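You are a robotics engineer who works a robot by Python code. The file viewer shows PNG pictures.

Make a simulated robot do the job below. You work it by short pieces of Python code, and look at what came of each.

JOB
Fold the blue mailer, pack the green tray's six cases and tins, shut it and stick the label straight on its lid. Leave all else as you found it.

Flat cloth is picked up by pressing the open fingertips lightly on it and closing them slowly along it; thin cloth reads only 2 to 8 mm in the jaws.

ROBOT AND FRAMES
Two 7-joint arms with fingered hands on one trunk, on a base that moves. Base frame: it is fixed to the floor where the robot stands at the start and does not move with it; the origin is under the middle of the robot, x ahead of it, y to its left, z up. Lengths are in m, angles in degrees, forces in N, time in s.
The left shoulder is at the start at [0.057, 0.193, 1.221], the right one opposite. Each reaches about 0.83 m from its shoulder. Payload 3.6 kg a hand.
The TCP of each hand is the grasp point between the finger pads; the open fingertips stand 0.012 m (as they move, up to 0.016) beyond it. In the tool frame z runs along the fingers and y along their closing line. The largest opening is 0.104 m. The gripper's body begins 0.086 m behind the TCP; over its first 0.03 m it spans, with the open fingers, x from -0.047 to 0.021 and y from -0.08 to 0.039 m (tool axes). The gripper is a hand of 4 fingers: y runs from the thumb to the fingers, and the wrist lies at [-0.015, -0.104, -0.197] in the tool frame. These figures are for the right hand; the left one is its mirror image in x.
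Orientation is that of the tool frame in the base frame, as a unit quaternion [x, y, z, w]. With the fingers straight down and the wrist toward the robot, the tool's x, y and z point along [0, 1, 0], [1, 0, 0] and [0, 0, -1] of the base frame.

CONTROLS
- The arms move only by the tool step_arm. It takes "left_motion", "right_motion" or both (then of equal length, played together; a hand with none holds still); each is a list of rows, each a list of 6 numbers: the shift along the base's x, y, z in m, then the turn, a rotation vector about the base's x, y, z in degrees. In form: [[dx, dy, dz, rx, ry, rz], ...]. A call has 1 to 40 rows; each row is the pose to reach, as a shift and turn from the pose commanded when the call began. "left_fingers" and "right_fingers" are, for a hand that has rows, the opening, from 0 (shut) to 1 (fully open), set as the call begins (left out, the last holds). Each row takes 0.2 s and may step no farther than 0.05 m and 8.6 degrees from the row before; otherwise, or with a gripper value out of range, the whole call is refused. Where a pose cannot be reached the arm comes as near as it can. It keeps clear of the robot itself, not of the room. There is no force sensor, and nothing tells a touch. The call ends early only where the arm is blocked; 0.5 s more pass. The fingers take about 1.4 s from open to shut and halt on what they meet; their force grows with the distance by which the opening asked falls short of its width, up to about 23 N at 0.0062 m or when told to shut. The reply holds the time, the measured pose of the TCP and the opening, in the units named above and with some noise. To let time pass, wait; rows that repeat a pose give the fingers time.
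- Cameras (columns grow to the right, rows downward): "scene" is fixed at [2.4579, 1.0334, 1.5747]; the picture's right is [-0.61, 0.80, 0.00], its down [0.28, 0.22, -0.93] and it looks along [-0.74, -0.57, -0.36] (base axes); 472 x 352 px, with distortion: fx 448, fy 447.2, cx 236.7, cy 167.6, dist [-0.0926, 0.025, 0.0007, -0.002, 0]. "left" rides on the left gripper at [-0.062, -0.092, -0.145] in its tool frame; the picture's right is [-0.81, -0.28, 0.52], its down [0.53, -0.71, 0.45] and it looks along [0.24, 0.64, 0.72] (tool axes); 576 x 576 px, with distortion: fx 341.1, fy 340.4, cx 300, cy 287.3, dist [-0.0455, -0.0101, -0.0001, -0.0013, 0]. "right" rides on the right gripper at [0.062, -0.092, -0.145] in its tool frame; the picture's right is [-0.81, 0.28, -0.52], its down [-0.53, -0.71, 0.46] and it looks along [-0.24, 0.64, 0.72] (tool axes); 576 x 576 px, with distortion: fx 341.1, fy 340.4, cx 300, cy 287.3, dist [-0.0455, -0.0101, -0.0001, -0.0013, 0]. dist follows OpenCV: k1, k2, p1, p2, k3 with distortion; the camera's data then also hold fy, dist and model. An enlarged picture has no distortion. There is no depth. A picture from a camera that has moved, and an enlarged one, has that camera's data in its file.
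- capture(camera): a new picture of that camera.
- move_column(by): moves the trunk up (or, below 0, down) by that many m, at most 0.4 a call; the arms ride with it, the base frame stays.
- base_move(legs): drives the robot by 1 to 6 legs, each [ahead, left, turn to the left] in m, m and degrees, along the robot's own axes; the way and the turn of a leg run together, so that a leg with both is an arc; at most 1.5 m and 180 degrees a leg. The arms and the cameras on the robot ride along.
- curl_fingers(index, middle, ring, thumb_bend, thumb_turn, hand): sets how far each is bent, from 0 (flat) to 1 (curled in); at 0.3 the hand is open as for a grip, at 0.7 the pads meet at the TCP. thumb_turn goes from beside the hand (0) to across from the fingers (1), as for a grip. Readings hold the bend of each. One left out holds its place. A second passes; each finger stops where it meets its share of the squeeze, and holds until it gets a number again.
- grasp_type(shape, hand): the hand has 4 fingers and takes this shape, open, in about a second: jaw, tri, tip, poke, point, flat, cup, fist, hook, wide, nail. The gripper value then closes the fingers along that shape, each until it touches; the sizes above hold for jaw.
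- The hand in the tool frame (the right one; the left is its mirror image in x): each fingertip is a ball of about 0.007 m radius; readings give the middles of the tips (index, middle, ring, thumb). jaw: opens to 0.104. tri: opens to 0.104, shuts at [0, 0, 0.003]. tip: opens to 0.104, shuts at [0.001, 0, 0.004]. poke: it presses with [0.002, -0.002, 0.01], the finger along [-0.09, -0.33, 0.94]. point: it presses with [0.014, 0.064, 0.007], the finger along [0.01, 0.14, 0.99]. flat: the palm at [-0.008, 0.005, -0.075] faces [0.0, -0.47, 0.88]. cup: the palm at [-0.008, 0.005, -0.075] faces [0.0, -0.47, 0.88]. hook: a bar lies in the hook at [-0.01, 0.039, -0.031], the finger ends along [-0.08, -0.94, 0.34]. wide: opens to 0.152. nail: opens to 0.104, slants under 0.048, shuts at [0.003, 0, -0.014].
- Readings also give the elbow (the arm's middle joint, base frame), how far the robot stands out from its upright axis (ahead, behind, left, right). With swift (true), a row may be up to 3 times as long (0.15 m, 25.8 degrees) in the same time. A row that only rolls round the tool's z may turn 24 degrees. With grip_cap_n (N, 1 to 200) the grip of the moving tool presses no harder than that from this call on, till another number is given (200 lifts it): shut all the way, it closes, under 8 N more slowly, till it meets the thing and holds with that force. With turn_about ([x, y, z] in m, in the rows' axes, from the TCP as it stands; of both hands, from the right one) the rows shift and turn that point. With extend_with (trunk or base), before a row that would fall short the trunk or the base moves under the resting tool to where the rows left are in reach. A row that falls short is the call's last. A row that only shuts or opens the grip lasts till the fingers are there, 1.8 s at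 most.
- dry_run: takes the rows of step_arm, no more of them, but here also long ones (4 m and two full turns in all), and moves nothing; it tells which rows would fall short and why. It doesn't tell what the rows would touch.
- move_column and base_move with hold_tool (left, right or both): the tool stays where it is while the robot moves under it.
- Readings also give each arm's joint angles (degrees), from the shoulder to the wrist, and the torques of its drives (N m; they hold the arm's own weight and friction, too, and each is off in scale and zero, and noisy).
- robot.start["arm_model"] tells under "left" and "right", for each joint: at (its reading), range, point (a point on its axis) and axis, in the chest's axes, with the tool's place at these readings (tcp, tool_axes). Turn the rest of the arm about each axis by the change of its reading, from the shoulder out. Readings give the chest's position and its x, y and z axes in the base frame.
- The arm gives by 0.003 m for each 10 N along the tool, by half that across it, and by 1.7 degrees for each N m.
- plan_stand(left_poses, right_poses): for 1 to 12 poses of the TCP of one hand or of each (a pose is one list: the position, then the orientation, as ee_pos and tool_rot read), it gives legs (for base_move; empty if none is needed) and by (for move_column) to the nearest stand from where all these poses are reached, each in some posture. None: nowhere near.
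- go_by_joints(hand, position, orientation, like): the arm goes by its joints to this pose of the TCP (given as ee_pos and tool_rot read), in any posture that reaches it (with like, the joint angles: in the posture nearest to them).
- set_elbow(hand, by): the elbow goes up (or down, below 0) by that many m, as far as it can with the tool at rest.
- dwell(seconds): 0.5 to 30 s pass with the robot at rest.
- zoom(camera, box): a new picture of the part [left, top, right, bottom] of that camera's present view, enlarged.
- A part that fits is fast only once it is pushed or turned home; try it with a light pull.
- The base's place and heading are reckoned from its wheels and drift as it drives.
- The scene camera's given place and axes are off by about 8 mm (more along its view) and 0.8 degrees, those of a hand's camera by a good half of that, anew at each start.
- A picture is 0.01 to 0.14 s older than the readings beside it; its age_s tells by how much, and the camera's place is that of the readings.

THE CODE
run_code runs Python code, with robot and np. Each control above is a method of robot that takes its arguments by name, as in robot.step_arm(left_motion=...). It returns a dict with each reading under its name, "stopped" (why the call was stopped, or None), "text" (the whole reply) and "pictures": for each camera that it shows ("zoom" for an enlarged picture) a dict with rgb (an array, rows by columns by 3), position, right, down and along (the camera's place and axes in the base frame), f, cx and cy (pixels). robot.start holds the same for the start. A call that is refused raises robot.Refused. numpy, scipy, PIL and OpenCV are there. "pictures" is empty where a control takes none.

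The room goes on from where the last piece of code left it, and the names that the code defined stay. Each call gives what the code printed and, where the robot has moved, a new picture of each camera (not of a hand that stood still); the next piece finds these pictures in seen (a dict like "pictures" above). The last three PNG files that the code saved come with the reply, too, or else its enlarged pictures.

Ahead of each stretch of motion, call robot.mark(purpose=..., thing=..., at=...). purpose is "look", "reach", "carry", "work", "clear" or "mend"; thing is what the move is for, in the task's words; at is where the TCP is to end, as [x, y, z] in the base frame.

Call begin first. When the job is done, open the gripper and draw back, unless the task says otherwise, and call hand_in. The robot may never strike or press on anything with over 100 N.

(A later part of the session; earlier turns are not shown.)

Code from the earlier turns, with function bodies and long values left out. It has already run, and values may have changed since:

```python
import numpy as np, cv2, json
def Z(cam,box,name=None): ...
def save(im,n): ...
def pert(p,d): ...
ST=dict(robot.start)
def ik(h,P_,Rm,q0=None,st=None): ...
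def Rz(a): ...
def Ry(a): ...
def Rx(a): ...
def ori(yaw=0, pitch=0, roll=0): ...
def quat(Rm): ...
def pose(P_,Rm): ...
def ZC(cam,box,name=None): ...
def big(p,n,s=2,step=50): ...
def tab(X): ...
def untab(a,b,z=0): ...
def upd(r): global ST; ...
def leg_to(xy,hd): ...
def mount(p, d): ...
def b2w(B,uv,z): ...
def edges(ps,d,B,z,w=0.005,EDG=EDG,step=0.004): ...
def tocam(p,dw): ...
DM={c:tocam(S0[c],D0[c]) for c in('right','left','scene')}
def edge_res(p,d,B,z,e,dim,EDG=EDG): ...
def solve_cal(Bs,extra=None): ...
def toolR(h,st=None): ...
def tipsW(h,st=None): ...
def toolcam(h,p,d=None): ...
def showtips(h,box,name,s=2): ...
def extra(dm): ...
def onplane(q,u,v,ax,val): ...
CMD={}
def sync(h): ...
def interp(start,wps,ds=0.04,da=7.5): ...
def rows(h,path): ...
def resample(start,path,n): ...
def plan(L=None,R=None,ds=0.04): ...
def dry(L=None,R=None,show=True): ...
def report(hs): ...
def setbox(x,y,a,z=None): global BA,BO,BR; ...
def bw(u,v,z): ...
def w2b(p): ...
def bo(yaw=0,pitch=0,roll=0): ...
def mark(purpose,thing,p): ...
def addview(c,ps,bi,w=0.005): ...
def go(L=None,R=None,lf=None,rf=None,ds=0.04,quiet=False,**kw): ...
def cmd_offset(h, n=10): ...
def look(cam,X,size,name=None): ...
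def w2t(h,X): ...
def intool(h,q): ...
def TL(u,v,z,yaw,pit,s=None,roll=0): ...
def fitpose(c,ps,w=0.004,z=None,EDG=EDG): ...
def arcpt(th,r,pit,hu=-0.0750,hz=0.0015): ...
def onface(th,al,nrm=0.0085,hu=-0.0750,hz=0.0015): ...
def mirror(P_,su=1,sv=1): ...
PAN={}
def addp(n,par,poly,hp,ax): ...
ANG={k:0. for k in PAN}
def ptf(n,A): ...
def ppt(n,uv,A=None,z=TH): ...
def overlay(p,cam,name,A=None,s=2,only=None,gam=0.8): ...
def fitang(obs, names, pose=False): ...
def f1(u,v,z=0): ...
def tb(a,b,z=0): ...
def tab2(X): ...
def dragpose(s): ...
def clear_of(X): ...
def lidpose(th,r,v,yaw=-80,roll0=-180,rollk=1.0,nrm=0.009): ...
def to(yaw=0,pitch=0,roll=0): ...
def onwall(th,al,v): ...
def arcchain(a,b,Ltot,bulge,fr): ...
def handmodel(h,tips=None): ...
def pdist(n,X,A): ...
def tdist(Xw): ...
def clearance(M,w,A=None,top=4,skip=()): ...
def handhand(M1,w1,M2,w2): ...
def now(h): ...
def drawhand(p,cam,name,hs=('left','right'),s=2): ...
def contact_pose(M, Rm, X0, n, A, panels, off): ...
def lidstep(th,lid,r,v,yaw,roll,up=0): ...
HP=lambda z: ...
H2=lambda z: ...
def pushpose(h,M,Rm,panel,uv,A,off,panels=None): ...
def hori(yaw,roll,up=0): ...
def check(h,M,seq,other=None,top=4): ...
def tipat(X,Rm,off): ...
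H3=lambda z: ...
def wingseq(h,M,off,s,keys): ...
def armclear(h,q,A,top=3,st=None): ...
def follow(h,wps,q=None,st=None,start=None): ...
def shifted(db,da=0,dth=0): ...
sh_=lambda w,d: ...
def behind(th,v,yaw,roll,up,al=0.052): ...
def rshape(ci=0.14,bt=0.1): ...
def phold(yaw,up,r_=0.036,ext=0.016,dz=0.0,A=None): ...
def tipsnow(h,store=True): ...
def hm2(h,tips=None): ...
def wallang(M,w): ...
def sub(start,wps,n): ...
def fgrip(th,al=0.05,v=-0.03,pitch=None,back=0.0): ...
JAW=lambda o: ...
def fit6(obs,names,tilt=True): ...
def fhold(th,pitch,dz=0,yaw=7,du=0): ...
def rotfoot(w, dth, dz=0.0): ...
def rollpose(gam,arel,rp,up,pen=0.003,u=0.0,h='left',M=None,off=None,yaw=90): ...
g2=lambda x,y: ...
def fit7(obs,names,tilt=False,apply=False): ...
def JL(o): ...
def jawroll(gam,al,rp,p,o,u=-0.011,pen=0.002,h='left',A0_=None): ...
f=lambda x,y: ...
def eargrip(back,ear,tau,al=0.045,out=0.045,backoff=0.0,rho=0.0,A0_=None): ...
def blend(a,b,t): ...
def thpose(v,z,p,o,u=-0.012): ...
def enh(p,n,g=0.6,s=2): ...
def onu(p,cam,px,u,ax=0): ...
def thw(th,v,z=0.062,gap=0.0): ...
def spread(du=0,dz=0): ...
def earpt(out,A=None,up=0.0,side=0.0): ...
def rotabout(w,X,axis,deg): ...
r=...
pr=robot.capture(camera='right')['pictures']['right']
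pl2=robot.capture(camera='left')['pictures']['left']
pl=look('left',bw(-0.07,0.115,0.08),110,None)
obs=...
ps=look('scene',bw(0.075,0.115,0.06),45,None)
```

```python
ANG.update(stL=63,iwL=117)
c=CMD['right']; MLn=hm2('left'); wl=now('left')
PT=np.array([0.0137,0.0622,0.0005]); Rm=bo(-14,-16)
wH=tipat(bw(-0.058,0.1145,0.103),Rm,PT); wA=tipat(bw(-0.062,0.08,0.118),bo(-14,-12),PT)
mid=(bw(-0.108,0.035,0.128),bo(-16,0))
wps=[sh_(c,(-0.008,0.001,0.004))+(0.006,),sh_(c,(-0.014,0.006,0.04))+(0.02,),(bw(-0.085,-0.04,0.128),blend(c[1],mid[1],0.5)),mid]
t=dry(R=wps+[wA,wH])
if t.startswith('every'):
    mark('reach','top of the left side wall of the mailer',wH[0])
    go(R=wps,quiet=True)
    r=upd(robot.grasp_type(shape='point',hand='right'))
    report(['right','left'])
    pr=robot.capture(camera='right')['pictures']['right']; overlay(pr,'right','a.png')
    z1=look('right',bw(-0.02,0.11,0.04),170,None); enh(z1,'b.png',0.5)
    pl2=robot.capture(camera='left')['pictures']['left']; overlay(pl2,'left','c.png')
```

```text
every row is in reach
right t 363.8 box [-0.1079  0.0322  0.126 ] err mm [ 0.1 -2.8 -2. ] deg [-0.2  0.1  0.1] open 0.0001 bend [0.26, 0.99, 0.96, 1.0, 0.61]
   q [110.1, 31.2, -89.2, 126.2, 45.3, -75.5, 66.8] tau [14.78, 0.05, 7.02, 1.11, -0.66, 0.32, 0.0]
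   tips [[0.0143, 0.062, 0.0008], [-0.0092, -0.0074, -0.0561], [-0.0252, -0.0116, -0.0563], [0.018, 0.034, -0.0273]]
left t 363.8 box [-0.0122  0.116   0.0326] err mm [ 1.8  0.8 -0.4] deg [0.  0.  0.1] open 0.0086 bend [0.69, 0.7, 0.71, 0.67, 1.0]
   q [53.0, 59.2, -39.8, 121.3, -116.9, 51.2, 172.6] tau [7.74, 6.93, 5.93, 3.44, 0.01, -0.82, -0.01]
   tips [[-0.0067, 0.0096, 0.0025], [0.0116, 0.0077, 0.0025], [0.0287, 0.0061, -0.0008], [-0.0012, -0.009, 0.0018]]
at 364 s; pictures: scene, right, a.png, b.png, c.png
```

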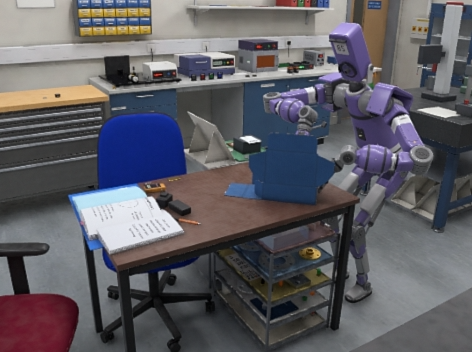

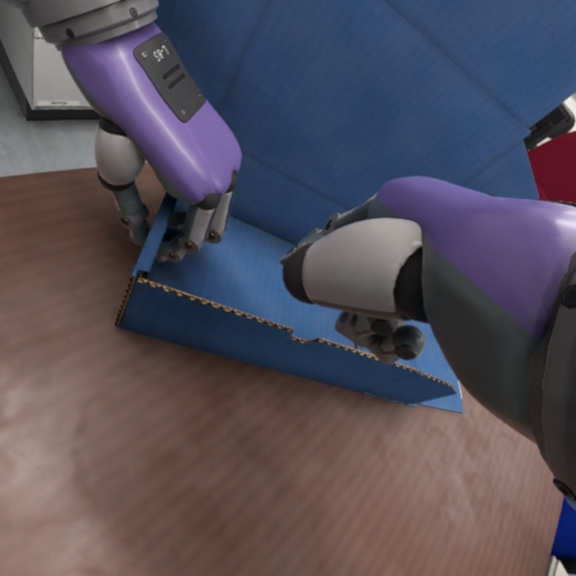

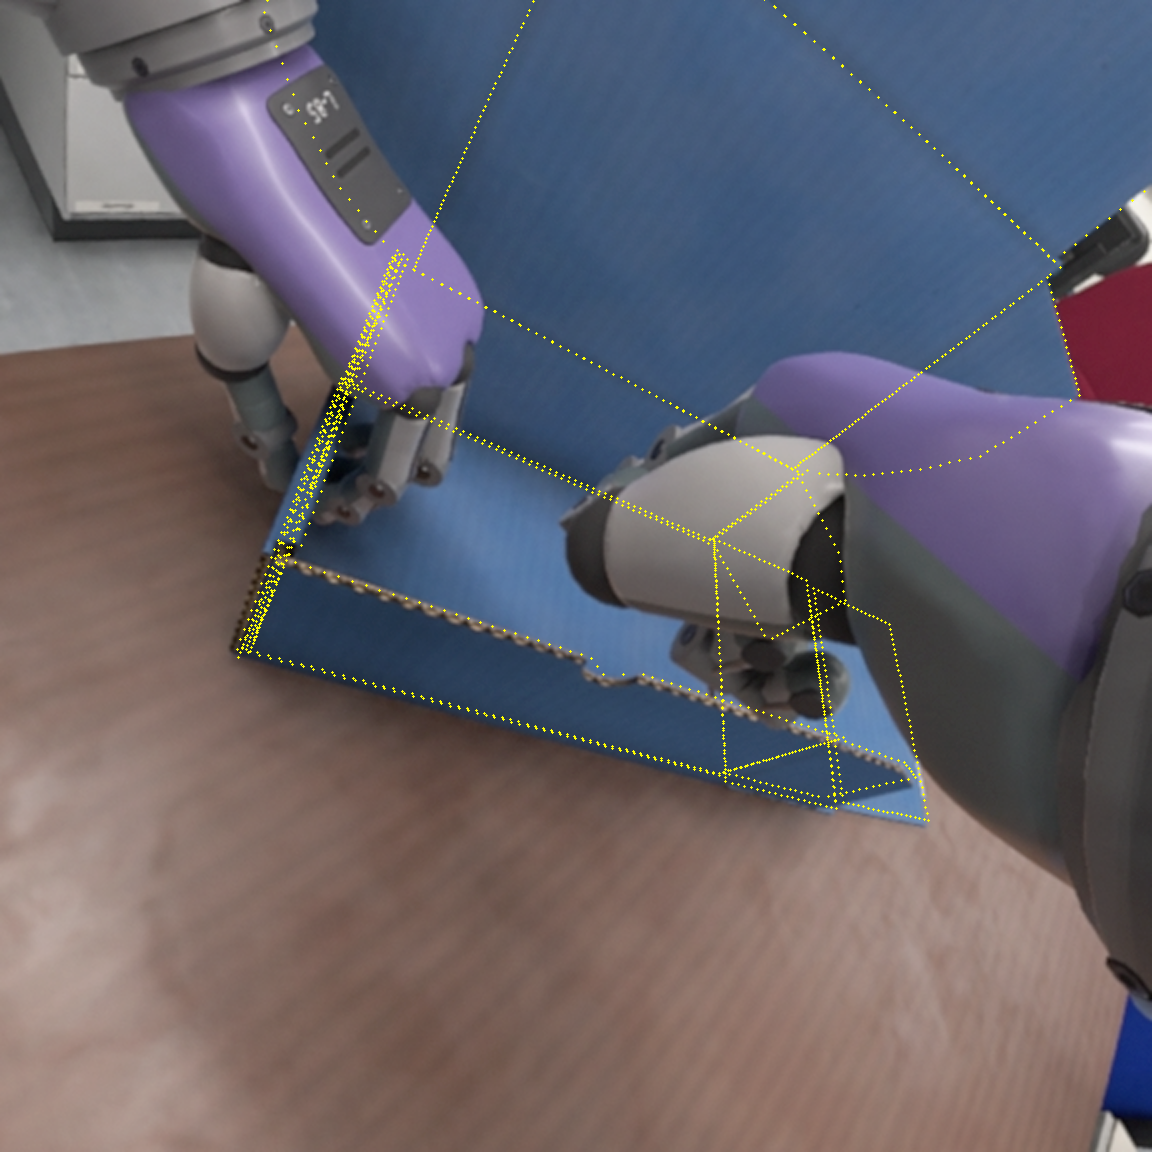

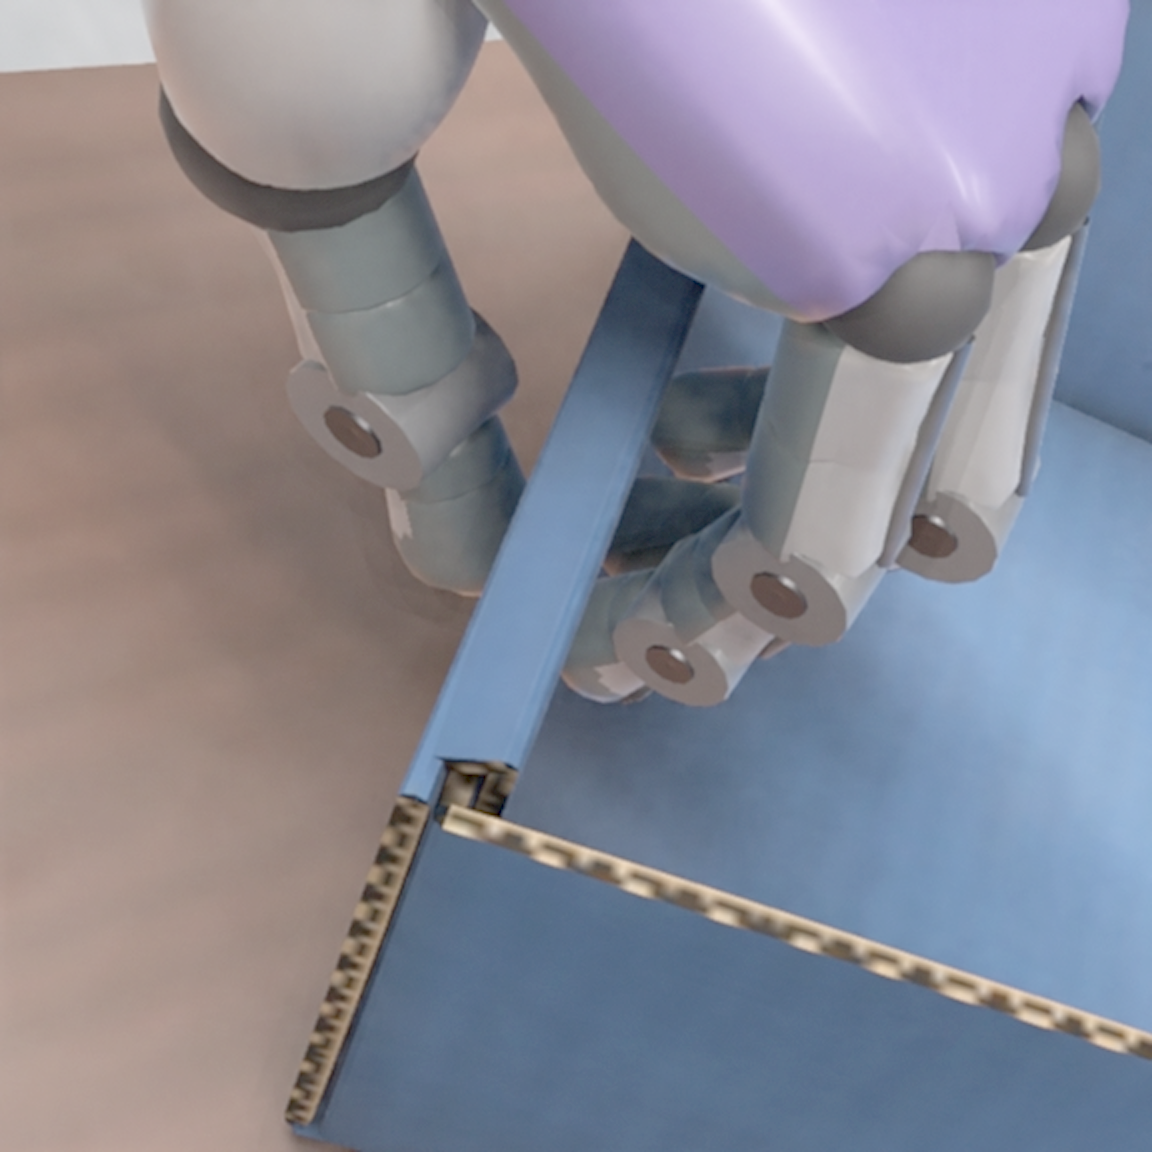

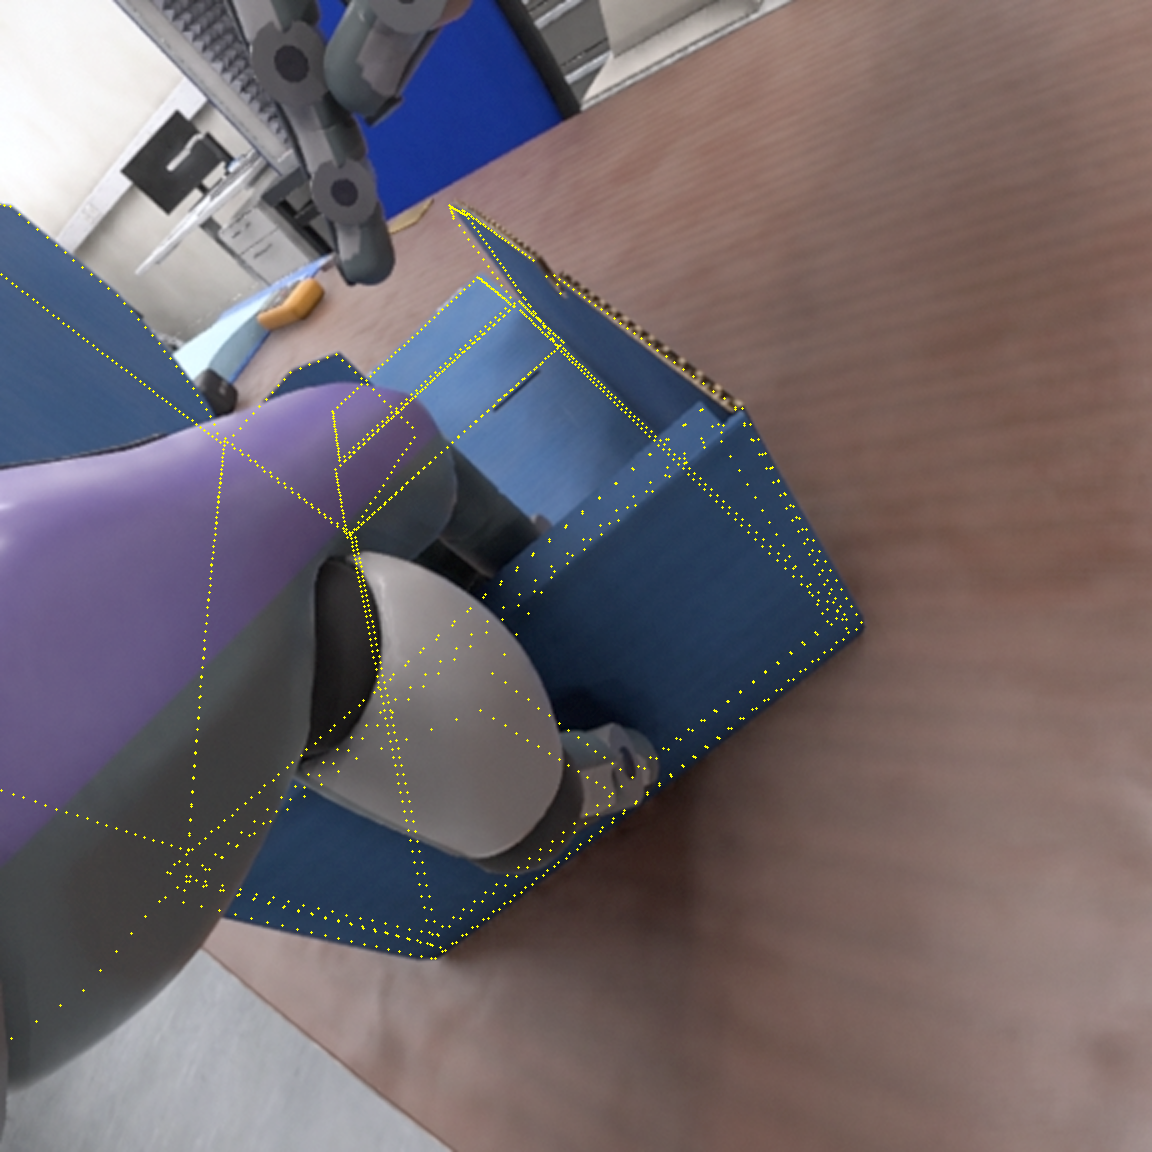

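```python
import inspect
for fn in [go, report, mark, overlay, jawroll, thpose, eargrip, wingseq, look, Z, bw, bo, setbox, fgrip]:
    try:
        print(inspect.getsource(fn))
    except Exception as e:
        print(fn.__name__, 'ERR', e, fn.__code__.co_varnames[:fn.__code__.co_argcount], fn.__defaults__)
report()
print(ANG)
```

```text
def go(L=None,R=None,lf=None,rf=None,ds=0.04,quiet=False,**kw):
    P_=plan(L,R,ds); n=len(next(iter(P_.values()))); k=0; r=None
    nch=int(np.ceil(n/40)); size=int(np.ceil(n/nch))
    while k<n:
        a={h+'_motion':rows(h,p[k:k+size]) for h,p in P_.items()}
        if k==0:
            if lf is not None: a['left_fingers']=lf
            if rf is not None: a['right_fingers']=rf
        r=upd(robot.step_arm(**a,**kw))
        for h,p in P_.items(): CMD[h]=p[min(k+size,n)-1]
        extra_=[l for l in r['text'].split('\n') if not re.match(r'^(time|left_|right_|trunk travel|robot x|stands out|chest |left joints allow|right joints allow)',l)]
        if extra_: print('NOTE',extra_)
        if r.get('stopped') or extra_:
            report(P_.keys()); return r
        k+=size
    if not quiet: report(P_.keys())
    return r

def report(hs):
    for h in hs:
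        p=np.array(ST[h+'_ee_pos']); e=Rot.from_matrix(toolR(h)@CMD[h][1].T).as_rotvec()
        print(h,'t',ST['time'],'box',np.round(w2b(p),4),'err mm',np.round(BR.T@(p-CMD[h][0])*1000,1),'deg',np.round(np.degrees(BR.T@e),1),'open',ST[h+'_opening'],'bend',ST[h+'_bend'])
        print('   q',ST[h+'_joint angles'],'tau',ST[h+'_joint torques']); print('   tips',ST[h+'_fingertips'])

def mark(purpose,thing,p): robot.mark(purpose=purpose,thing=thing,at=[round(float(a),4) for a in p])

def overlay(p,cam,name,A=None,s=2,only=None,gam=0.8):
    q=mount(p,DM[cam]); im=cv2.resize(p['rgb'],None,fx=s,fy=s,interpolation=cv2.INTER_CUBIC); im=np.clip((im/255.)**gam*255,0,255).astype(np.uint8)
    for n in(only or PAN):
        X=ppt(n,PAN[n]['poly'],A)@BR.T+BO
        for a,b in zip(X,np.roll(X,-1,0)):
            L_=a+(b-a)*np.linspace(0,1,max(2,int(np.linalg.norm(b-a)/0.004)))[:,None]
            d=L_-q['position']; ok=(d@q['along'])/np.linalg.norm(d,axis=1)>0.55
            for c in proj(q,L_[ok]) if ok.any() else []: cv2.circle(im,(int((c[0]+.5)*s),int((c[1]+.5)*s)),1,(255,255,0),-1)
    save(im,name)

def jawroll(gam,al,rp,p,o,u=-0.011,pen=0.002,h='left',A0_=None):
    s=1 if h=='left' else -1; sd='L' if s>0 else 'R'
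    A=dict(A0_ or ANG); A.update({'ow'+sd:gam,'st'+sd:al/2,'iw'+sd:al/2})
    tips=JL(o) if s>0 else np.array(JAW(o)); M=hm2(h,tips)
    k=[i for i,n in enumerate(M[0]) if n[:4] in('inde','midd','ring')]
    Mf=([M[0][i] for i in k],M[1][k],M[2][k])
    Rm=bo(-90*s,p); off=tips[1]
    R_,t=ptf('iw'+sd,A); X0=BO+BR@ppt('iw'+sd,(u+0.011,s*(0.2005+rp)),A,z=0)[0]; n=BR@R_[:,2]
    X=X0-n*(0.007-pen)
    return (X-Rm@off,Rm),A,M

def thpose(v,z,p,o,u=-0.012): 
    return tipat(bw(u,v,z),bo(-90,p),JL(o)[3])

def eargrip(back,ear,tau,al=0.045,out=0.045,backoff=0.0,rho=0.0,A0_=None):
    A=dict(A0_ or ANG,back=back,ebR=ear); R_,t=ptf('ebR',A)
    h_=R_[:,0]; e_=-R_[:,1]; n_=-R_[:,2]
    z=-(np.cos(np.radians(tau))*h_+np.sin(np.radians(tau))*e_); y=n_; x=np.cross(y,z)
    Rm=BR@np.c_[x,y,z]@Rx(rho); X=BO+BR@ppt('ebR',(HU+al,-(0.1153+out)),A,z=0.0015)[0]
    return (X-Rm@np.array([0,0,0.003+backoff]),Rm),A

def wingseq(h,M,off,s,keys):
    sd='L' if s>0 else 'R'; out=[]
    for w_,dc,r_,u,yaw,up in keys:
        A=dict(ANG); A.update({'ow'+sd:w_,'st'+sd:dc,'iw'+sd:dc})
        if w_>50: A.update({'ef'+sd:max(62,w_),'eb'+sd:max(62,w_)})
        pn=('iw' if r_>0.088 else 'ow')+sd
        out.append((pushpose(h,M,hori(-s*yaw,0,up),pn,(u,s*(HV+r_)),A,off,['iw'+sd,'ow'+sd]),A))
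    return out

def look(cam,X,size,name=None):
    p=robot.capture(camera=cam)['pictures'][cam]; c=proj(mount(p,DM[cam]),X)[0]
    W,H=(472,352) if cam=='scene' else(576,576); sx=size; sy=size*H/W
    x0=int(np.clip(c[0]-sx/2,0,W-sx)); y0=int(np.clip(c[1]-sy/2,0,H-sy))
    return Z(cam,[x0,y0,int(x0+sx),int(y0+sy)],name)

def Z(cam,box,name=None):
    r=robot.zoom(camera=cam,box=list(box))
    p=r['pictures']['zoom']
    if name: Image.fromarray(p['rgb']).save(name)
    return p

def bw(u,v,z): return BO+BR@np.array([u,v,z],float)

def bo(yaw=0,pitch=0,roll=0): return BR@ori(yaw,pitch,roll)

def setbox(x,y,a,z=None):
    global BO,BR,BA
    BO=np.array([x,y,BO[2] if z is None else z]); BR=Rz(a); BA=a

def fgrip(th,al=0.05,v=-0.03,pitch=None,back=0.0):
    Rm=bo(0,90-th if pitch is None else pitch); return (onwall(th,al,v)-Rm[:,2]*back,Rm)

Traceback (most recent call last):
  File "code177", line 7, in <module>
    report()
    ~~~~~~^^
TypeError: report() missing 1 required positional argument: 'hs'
at 364 s; pictures: none, as the robot has not moved
```

```python
report(['left','right']); print(ANG)
print({k:(v.get('parent'),) for k,v in PAN.items()})
P0={c:robot.capture(camera=c)['pictures'][c] for c in('scene','left','right')}
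overlay(P0['right'],'right','a.png'); overlay(P0['left'],'left','b.png'); look('scene',bw(0,0,0.04),130,'c.png')
```

```text
left t 363.8 box [-0.0122  0.116   0.0326] err mm [ 1.8  0.8 -0.4] deg [0.  0.  0.1] open 0.0086 bend [0.69, 0.7, 0.71, 0.67, 1.0]
   q [53.0, 59.2, -39.8, 121.3, -116.9, 51.2, 172.6] tau [7.74, 6.93, 5.93, 3.44, 0.01, -0.82, -0.01]
   tips [[-0.0067, 0.0096, 0.0025], [0.0116, 0.0077, 0.0025], [0.0287, 0.0061, -0.0008], [-0.0012, -0.009, 0.0018]]
right t 363.8 box [-0.1079  0.0322  0.126 ] err mm [ 0.1 -2.8 -2. ] deg [-0.2  0.1  0.1] open 0.0001 bend [0.26, 0.99, 0.96, 1.0, 0.61]
   q [110.1, 31.2, -89.2, 126.2, 45.3, -75.5, 66.8] tau [14.78, 0.05, 7.02, 1.11, -0.66, 0.32, 0.0]
   tips [[0.0143, 0.062, 0.0008], [-0.0092, -0.0074, -0.0561], [-0.0252, -0.0116, -0.0563], [0.018, 0.034, -0.0273]]
{'base': 0.0, 'front': np.float64(87.01379416113734), 'back': np.float64(91.22695235990567), 'lid': np.float64(-0.10034921795423828), 'tuck': 0.0, 'efL': np.float64(90.66640533743931), 'ebL': 90, 'owL': np.float64(90.54337695465347), 'stL': 63, 'iwL': 117, 'dfL': 2, 'efR': 0.0, 'ebR': np.float64(53.85741873478238), 'owR': 0.0, 'stR': 0.0, 'iwR': 0.0, 'dfR': 0.0}
{'base': (None,), 'front': (None,), 'back': (None,), 'lid': (None,), 'tuck': (None,), 'efL': (None,), 'ebL': (None,), 'owL': (None,), 'stL': (None,), 'iwL': (None,), 'dfL': (None,), 'efR': (None,), 'ebR': (None,), 'owR': (None,), 'stR': (None,), 'iwR': (None,), 'dfR': (None,)}
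at 364 s; pictures: a.png, b.png, c.png
```

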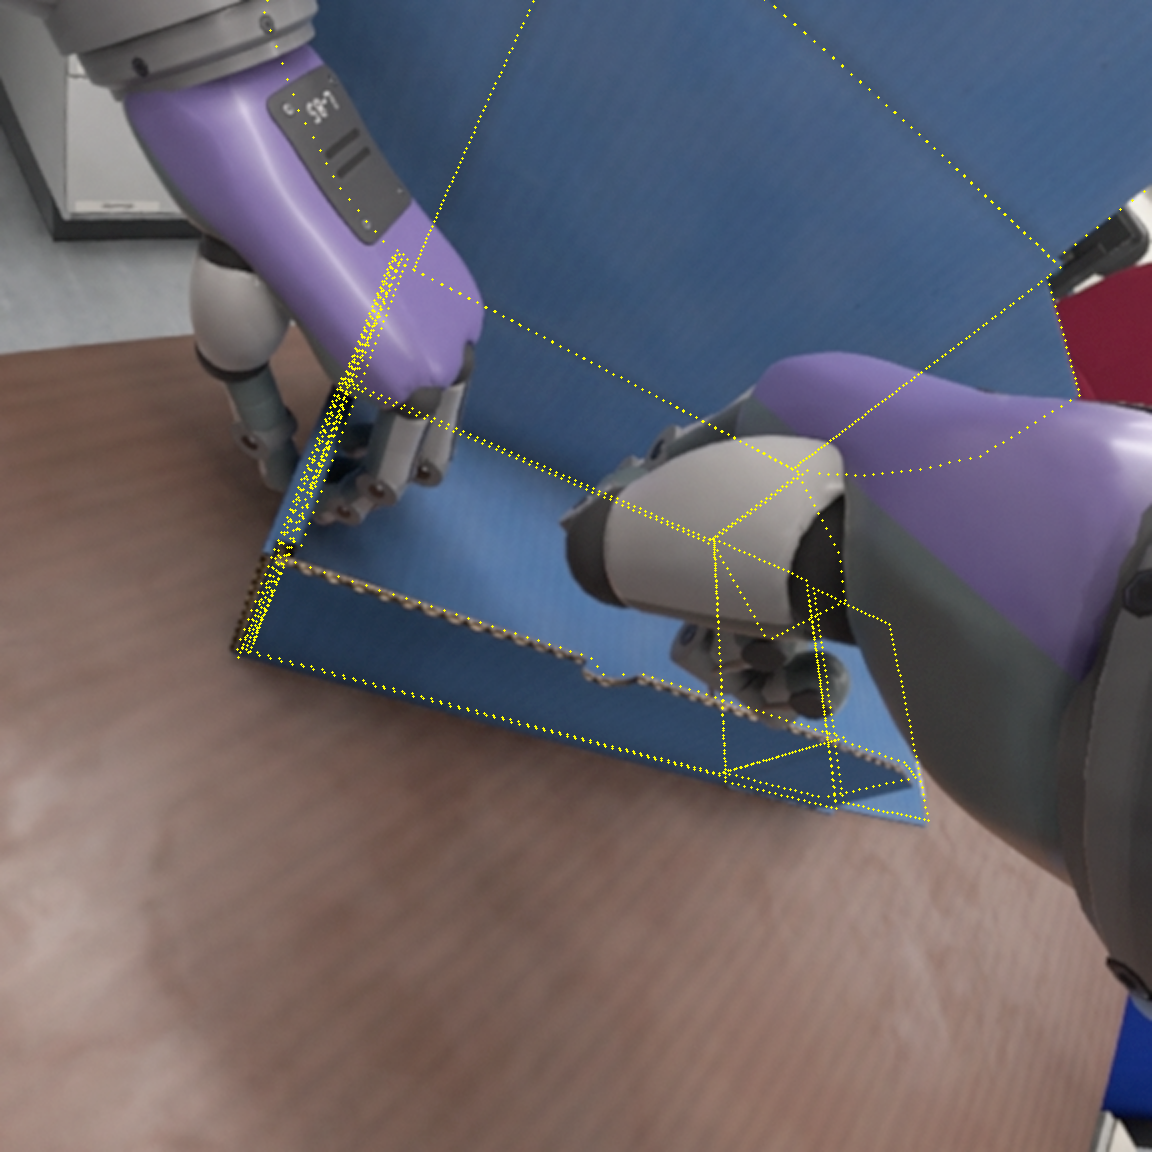

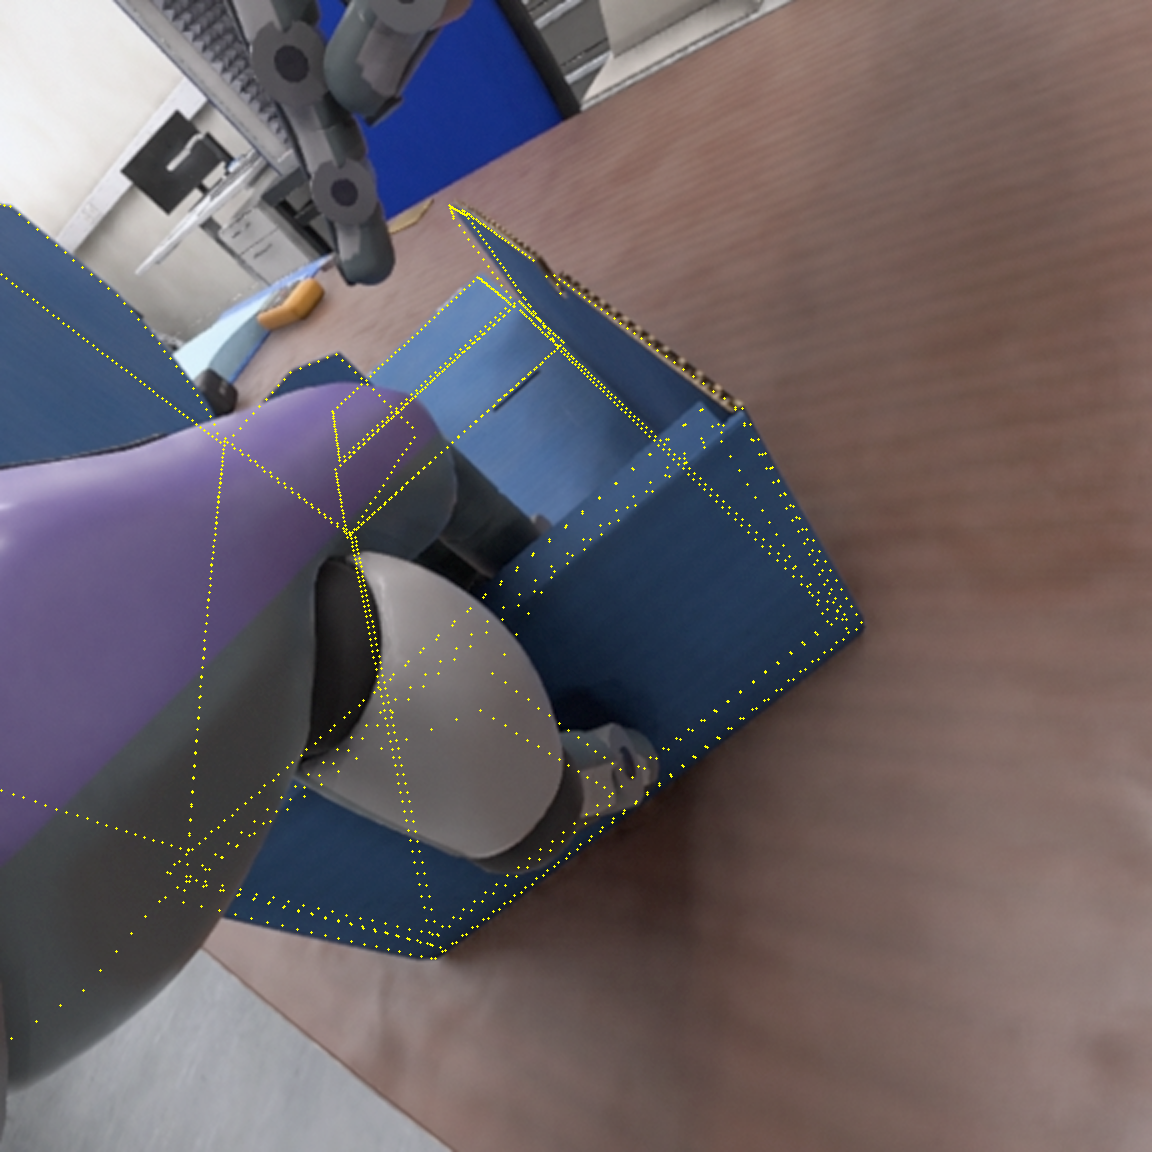

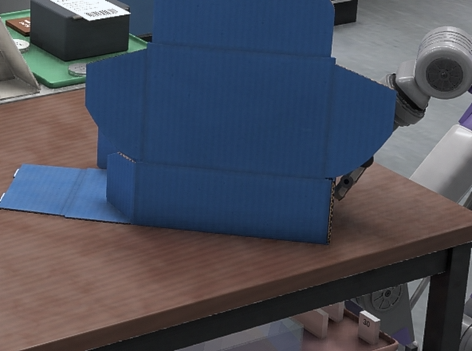

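```python
print(np.round(w2b(wA[0]),4),np.round(w2b(wH[0]),4))
t=dry(R=[wA,wH])
if t.startswith('every'):
    mark('reach','top of the left side wall of the blue mailer',wH[0])
    go(R=[wA,wH])
    print(np.round(w2b(tipsW('right')),4))
    P0={c:robot.capture(camera=c)['pictures'][c] for c in('left','right')}
    enh(P0['right'],'a.png'); look('left',bw(-0.058,0.1145,0.085),150,'b.png'); look('right',bw(-0.058,0.1145,0.06),200,'c.png')
```

```text
[-0.1242  0.0814  0.1314] [-0.1192  0.1156  0.1206]
every row is in reach
right t 364.9 box [-0.1191  0.1143  0.1207] err mm [ 0.1 -1.4  0.1] deg [-0.1 -0.3 -0.1] open 0.0001 bend [0.29, 1.0, 1.0, 0.98, 0.87]
   q [112.6, 16.1, -88.9, 120.7, 61.7, -86.2, 70.8] tau [15.35, -0.75, 6.76, 0.71, -0.45, 0.22, -0.03]
   tips [[0.0143, 0.0593, 0.0029], [-0.0096, -0.0065, -0.0582], [-0.0246, -0.0101, -0.0616], [0.0168, 0.0312, -0.0262]]
[[-0.061   0.1144  0.1018]
 [-0.1122  0.1027  0.1785]
 [-0.1183  0.0888  0.1828]
 [-0.079   0.1215  0.1375]]
at 365 s; pictures: scene, right, a.png, b.png, c.png
```

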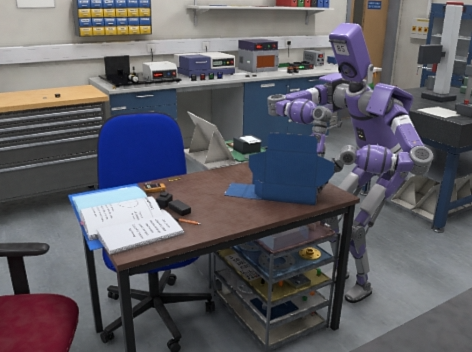

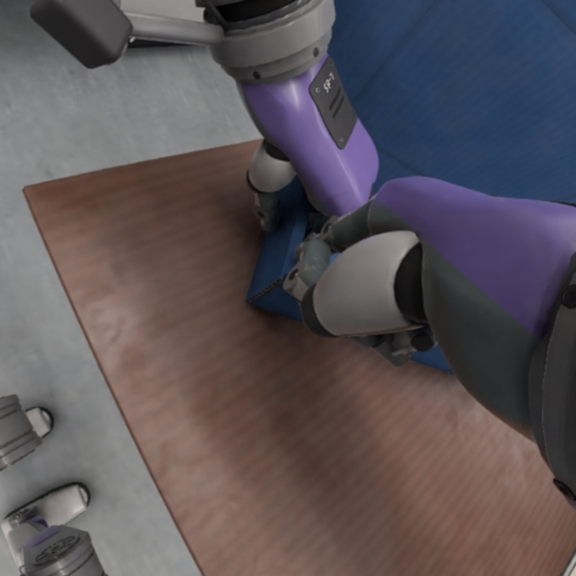

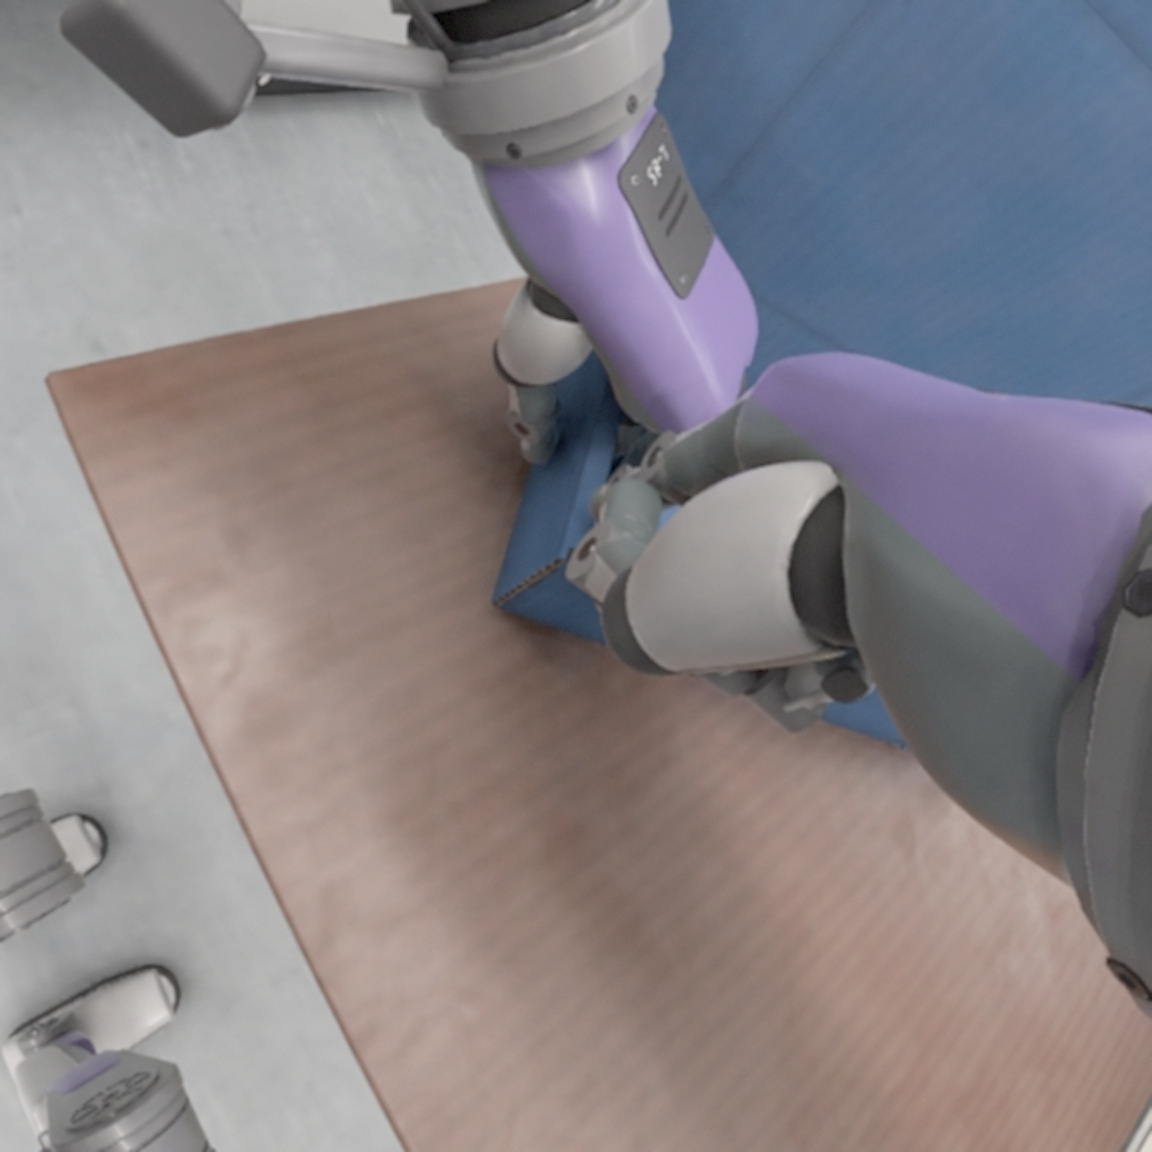

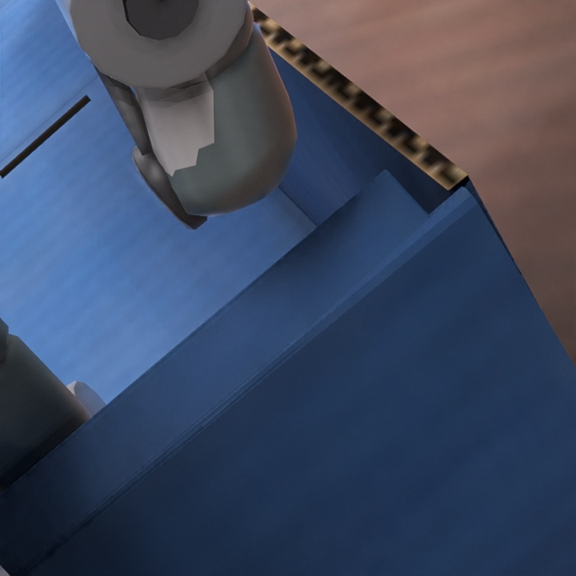

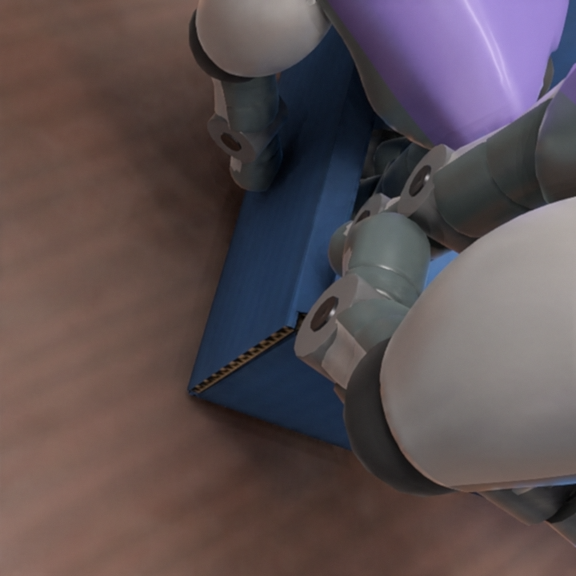

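```python
zb=look('left',bw(-0.058,0.1145,0.085),150)
tau0=np.array(ST['right_joint torques']); 
w1=sh_(wH,(0.001,0,-0.008)); w2=sh_(wH,(0.001,0,-0.012)); w3=sh_(wH,(0.001,0,-0.0155))
mark('work','top of the left side wall of the blue mailer',w3[0])
go(R=[w1,w2,w3])
report(['left'])
print(np.round(w2b(tipsW('right')),4)[0], np.round(np.array(ST['right_joint torques'])-tau0,2))
za=look('left',bw(-0.058,0.1145,0.085),150)
save(np.hstack([zb['rgb'],za['rgb']]),'a.png')
look('right',bw(-0.058,0.1145,0.06),200,'c.png')
```

```text
right t 366.0 box [-0.1172  0.1167  0.1087] err mm [1.  1.  3.6] deg [-0.3 -1.3 -0.1] open 0.0001 bend [0.3, 1.0, 1.0, 0.98, 0.88]
   q [111.1, 15.9, -90.1, 120.5, 58.6, -85.1, 71.1] tau [10.91, 0.09, 2.8, -0.44, -0.07, 0.13, 0.01]
   tips [[0.0117, 0.0575, 0.0031], [-0.0096, -0.0065, -0.0582], [-0.0246, -0.0101, -0.0616], [0.0168, 0.0312, -0.0262]]
left t 366.0 box [-0.014   0.1166  0.0332] err mm [-0.   1.5  0.2] deg [0.  0.  0.1] open 0.0075 bend [0.69, 0.71, 0.71, 0.67, 1.0]
   q [53.2, 59.3, -39.7, 121.4, -116.7, 51.4, 172.6] tau [7.52, 6.95, 6.0, 3.62, 0.23, -0.77, 0.0]
   tips [[-0.0038, 0.0101, 0.003], [0.0138, 0.0073, 0.0014], [0.0278, 0.0058, -0.0011], [0.0011, -0.0087, 0.0022]]
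[-0.0612  0.1147  0.0912] [-4.44  0.84 -3.96 -1.15  0.38 -0.09  0.04]
at 366 s; pictures: scene, right, a.png, c.png
```

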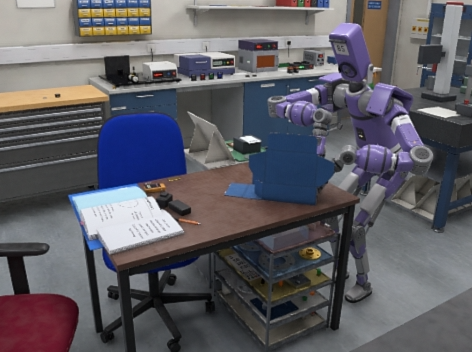

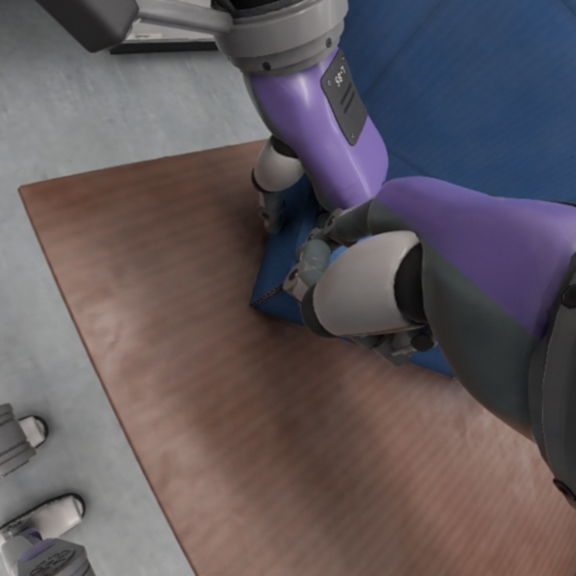

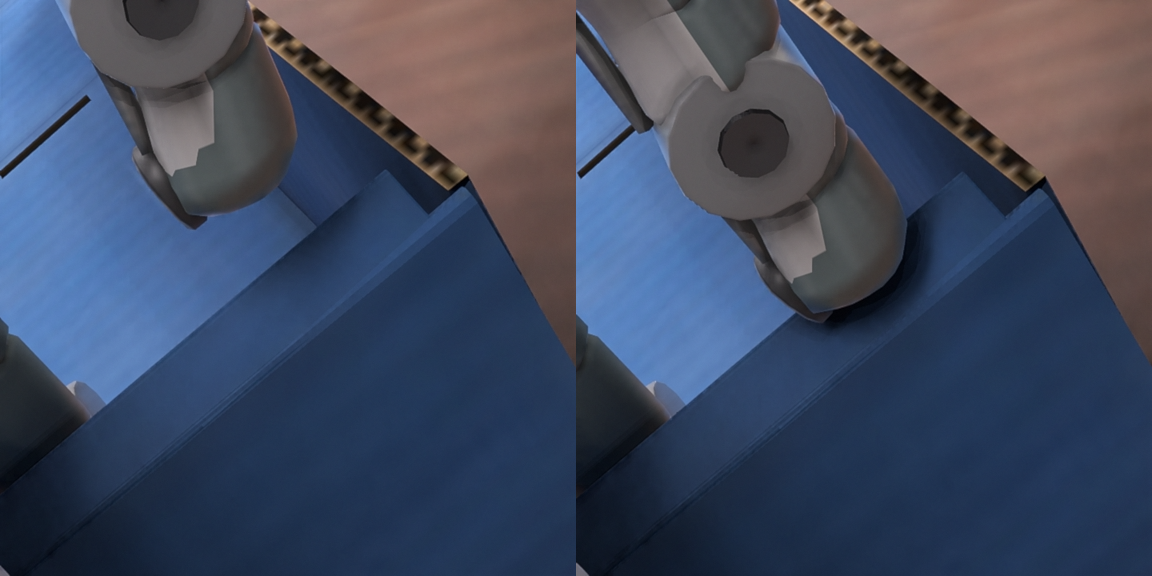

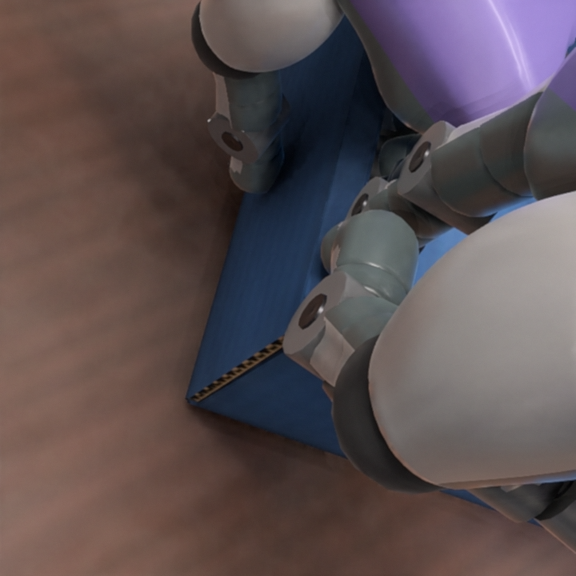

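```python
mark('work','left side wall of the blue mailer',CMD['left'][0])
r=go(L=sub(CMD['left'],[CMD['left']],2),lf=0.0,grip_cap_n=4)
print(r['text'][:1500])
report(['right'])
print(np.round(w2b(tipsW('right')),4)[0], np.round(np.array(ST['right_joint torques'])-tau0,2))
zc=look('left',bw(-0.058,0.1145,0.085),150)
save(np.hstack([za['rgb'],zc['rgb']]),'a.png')
```

```text
left t 367.0 box [-0.0116  0.1157  0.0334] err mm [2.4 0.5 0.4] deg [-0.  -0.1  0.3] open 0.0096 bend [0.67, 0.7, 0.7, 0.67, 1.0]
   q [53.2, 59.4, -39.6, 121.5, -116.9, 51.3, 172.8] tau [6.62, 6.43, 5.12, 3.88, 0.46, -0.59, 0.1]
   tips [[-0.0063, 0.0109, 0.0045], [0.0115, 0.0095, 0.0038], [0.0274, 0.0088, -0.0004], [0.0001, -0.0113, 0.0023]]
time: 367.0
left_ee_pos: [0.7903, 0.2056, 0.7739]
left_tool_rot: [0.989, 0.143, 0.007, 0.043]
left_opening: 0.0096
left_shape: jaw
left_bend: [0.67, 0.7, 0.7, 0.67, 1.0]
left_fingertips: [[-0.0063, 0.0109, 0.0045], [0.0115, 0.0095, 0.0038], [0.0274, 0.0088, -0.0004], [0.0001, -0.0113, 0.0023]]
left_joint angles: [53.2, 59.4, -39.6, 121.5, -116.9, 51.3, 172.8]
left_joint torques: [6.62, 6.43, 5.12, 3.88, 0.46, -0.59, 0.1]
left_elbow: [0.6357, 0.5871, 0.9646]
right_ee_pos: [0.6955, 0.16, 0.8473]
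right_tool_rot: [0.62, 0.774, -0.102, -0.081]
right_opening: 0.0001
right_shape: point
right_bend: [0.25, 1.0, 1.0, 0.98, 0.88]
right_fingertips: [[0.0157, 0.0679, -0.003], [-0.0096, -0.0065, -0.0582], [-0.0246, -0.0101, -0.0616], [0.0168, 0.0312, -0.0262]]
right_joint angles: [110.9, 15.8, -90.3, 120.3, 58.6, -85.1, 71.0]
right_joint torques: [12.66, -0.18, 4.59, 0.88, 0.0, 0.05, -0.03]
right_elbow: [0.5885, -0.1478, 1.0565]
left joints allow a turn about the tool's z of: [180.0, 0.0]
trunk travel left (down, up): [-0.35, 0.186]
robot x, y, heading: [0.3241, 0.2159, -21.0]
stands out: [0.498, 0.274, 0.529, 0.307]
chest position: [0.3793, 0.1987, 1.1266]
chest axes: [[0.7935, -0.307, -0.5255], [0.3609, 0.9326, 0.0001], [0.4901, -0.1897, 0.8508]]
right t 367.0 box [-0.1167  0.1174  0.1068] err mm [1.5 1.8 1.7] deg [-0.3 -1.  -0. ] open 0.0001 bend [0.25, 1.0, 1.0, 0.98, 0.88]
   q [110.9, 15.8, -90.3, 120.3, 58.6, -85.1, 71.0] tau [12.66, -0.18, 4.59, 0.88, 0.0, 0.05, -0.03]
   tips [[0.0157, 0.0679, -0.003], [-0.0096, -0.0065, -0.0582], [-0.0246, -0.0101, -0.0616], [0.0168, 0.0312, -0.0262]]
[-0.0485  0.1165  0.0921] [-2.69  0.57 -2.17  0.17  0.45 -0.17  0.  ]
at 367 s; pictures: scene, right, a.png
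```

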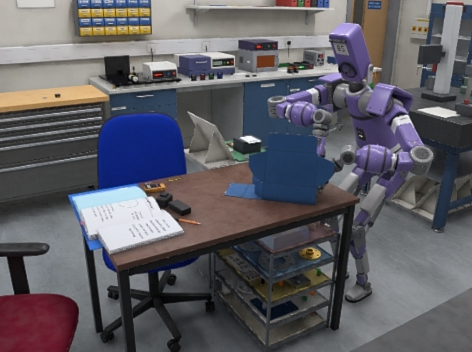

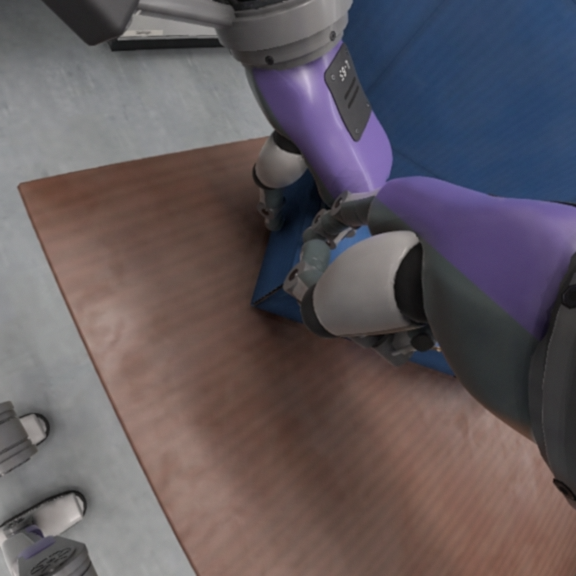

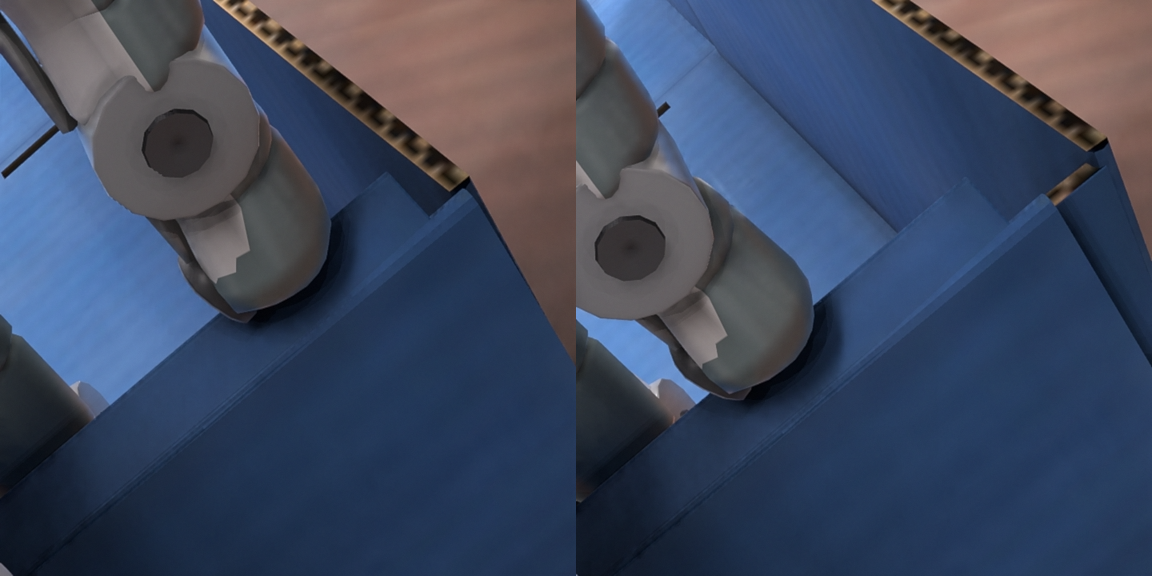

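```python
print(PAN['efL']['poly'],PAN['stL']['poly'],PAN['iwL']['poly'],PAN['owL']['poly'],PAN['stL']['hp'],PAN['iwL']['hp'],PAN['owL']['hp'],PAN['front']['hp'],PAN['efL']['hp'])
P1={c:robot.capture(camera=c)['pictures'][c] for c in('scene','left','right')}
overlay(P1['left'],'left','b.png'); 
zs=look('scene',bw(0,0,0.1),160); overlay(zs,'scene','c.png')
overlay(P1['right'],'right','a.png')
for h in('left','right'): print(h,np.round(w2b(mount(P1[h],DM[h])['position']),3))
```

```text
[[-0.079   0.1153]
 [-0.079   0.184 ]
 [-0.083   0.1878]
 [-0.14    0.1878]
 [-0.152   0.163 ]
 [-0.1552  0.1153]] [[-0.0735  0.2005]
 [ 0.0735  0.2005]
 [ 0.0735  0.2068]
 [-0.0735  0.2068]] [[-0.0735  0.2068]
 [ 0.0735  0.2068]
 [ 0.0712  0.2857]
 [-0.0712  0.2857]] [[-0.078   0.1183]
 [ 0.078   0.1183]
 [ 0.078   0.2005]
 [-0.078   0.2005]] [0.     0.2005 0.0015] [0.     0.2068 0.0015] [0.     0.1183 0.0015] [-0.0757  0.      0.0015] [0.     0.1153 0.0015]
left [-0.053  0.217  0.165]
right [-0.16   0.188  0.274]
at 367 s; pictures: b.png, c.png, a.png
```

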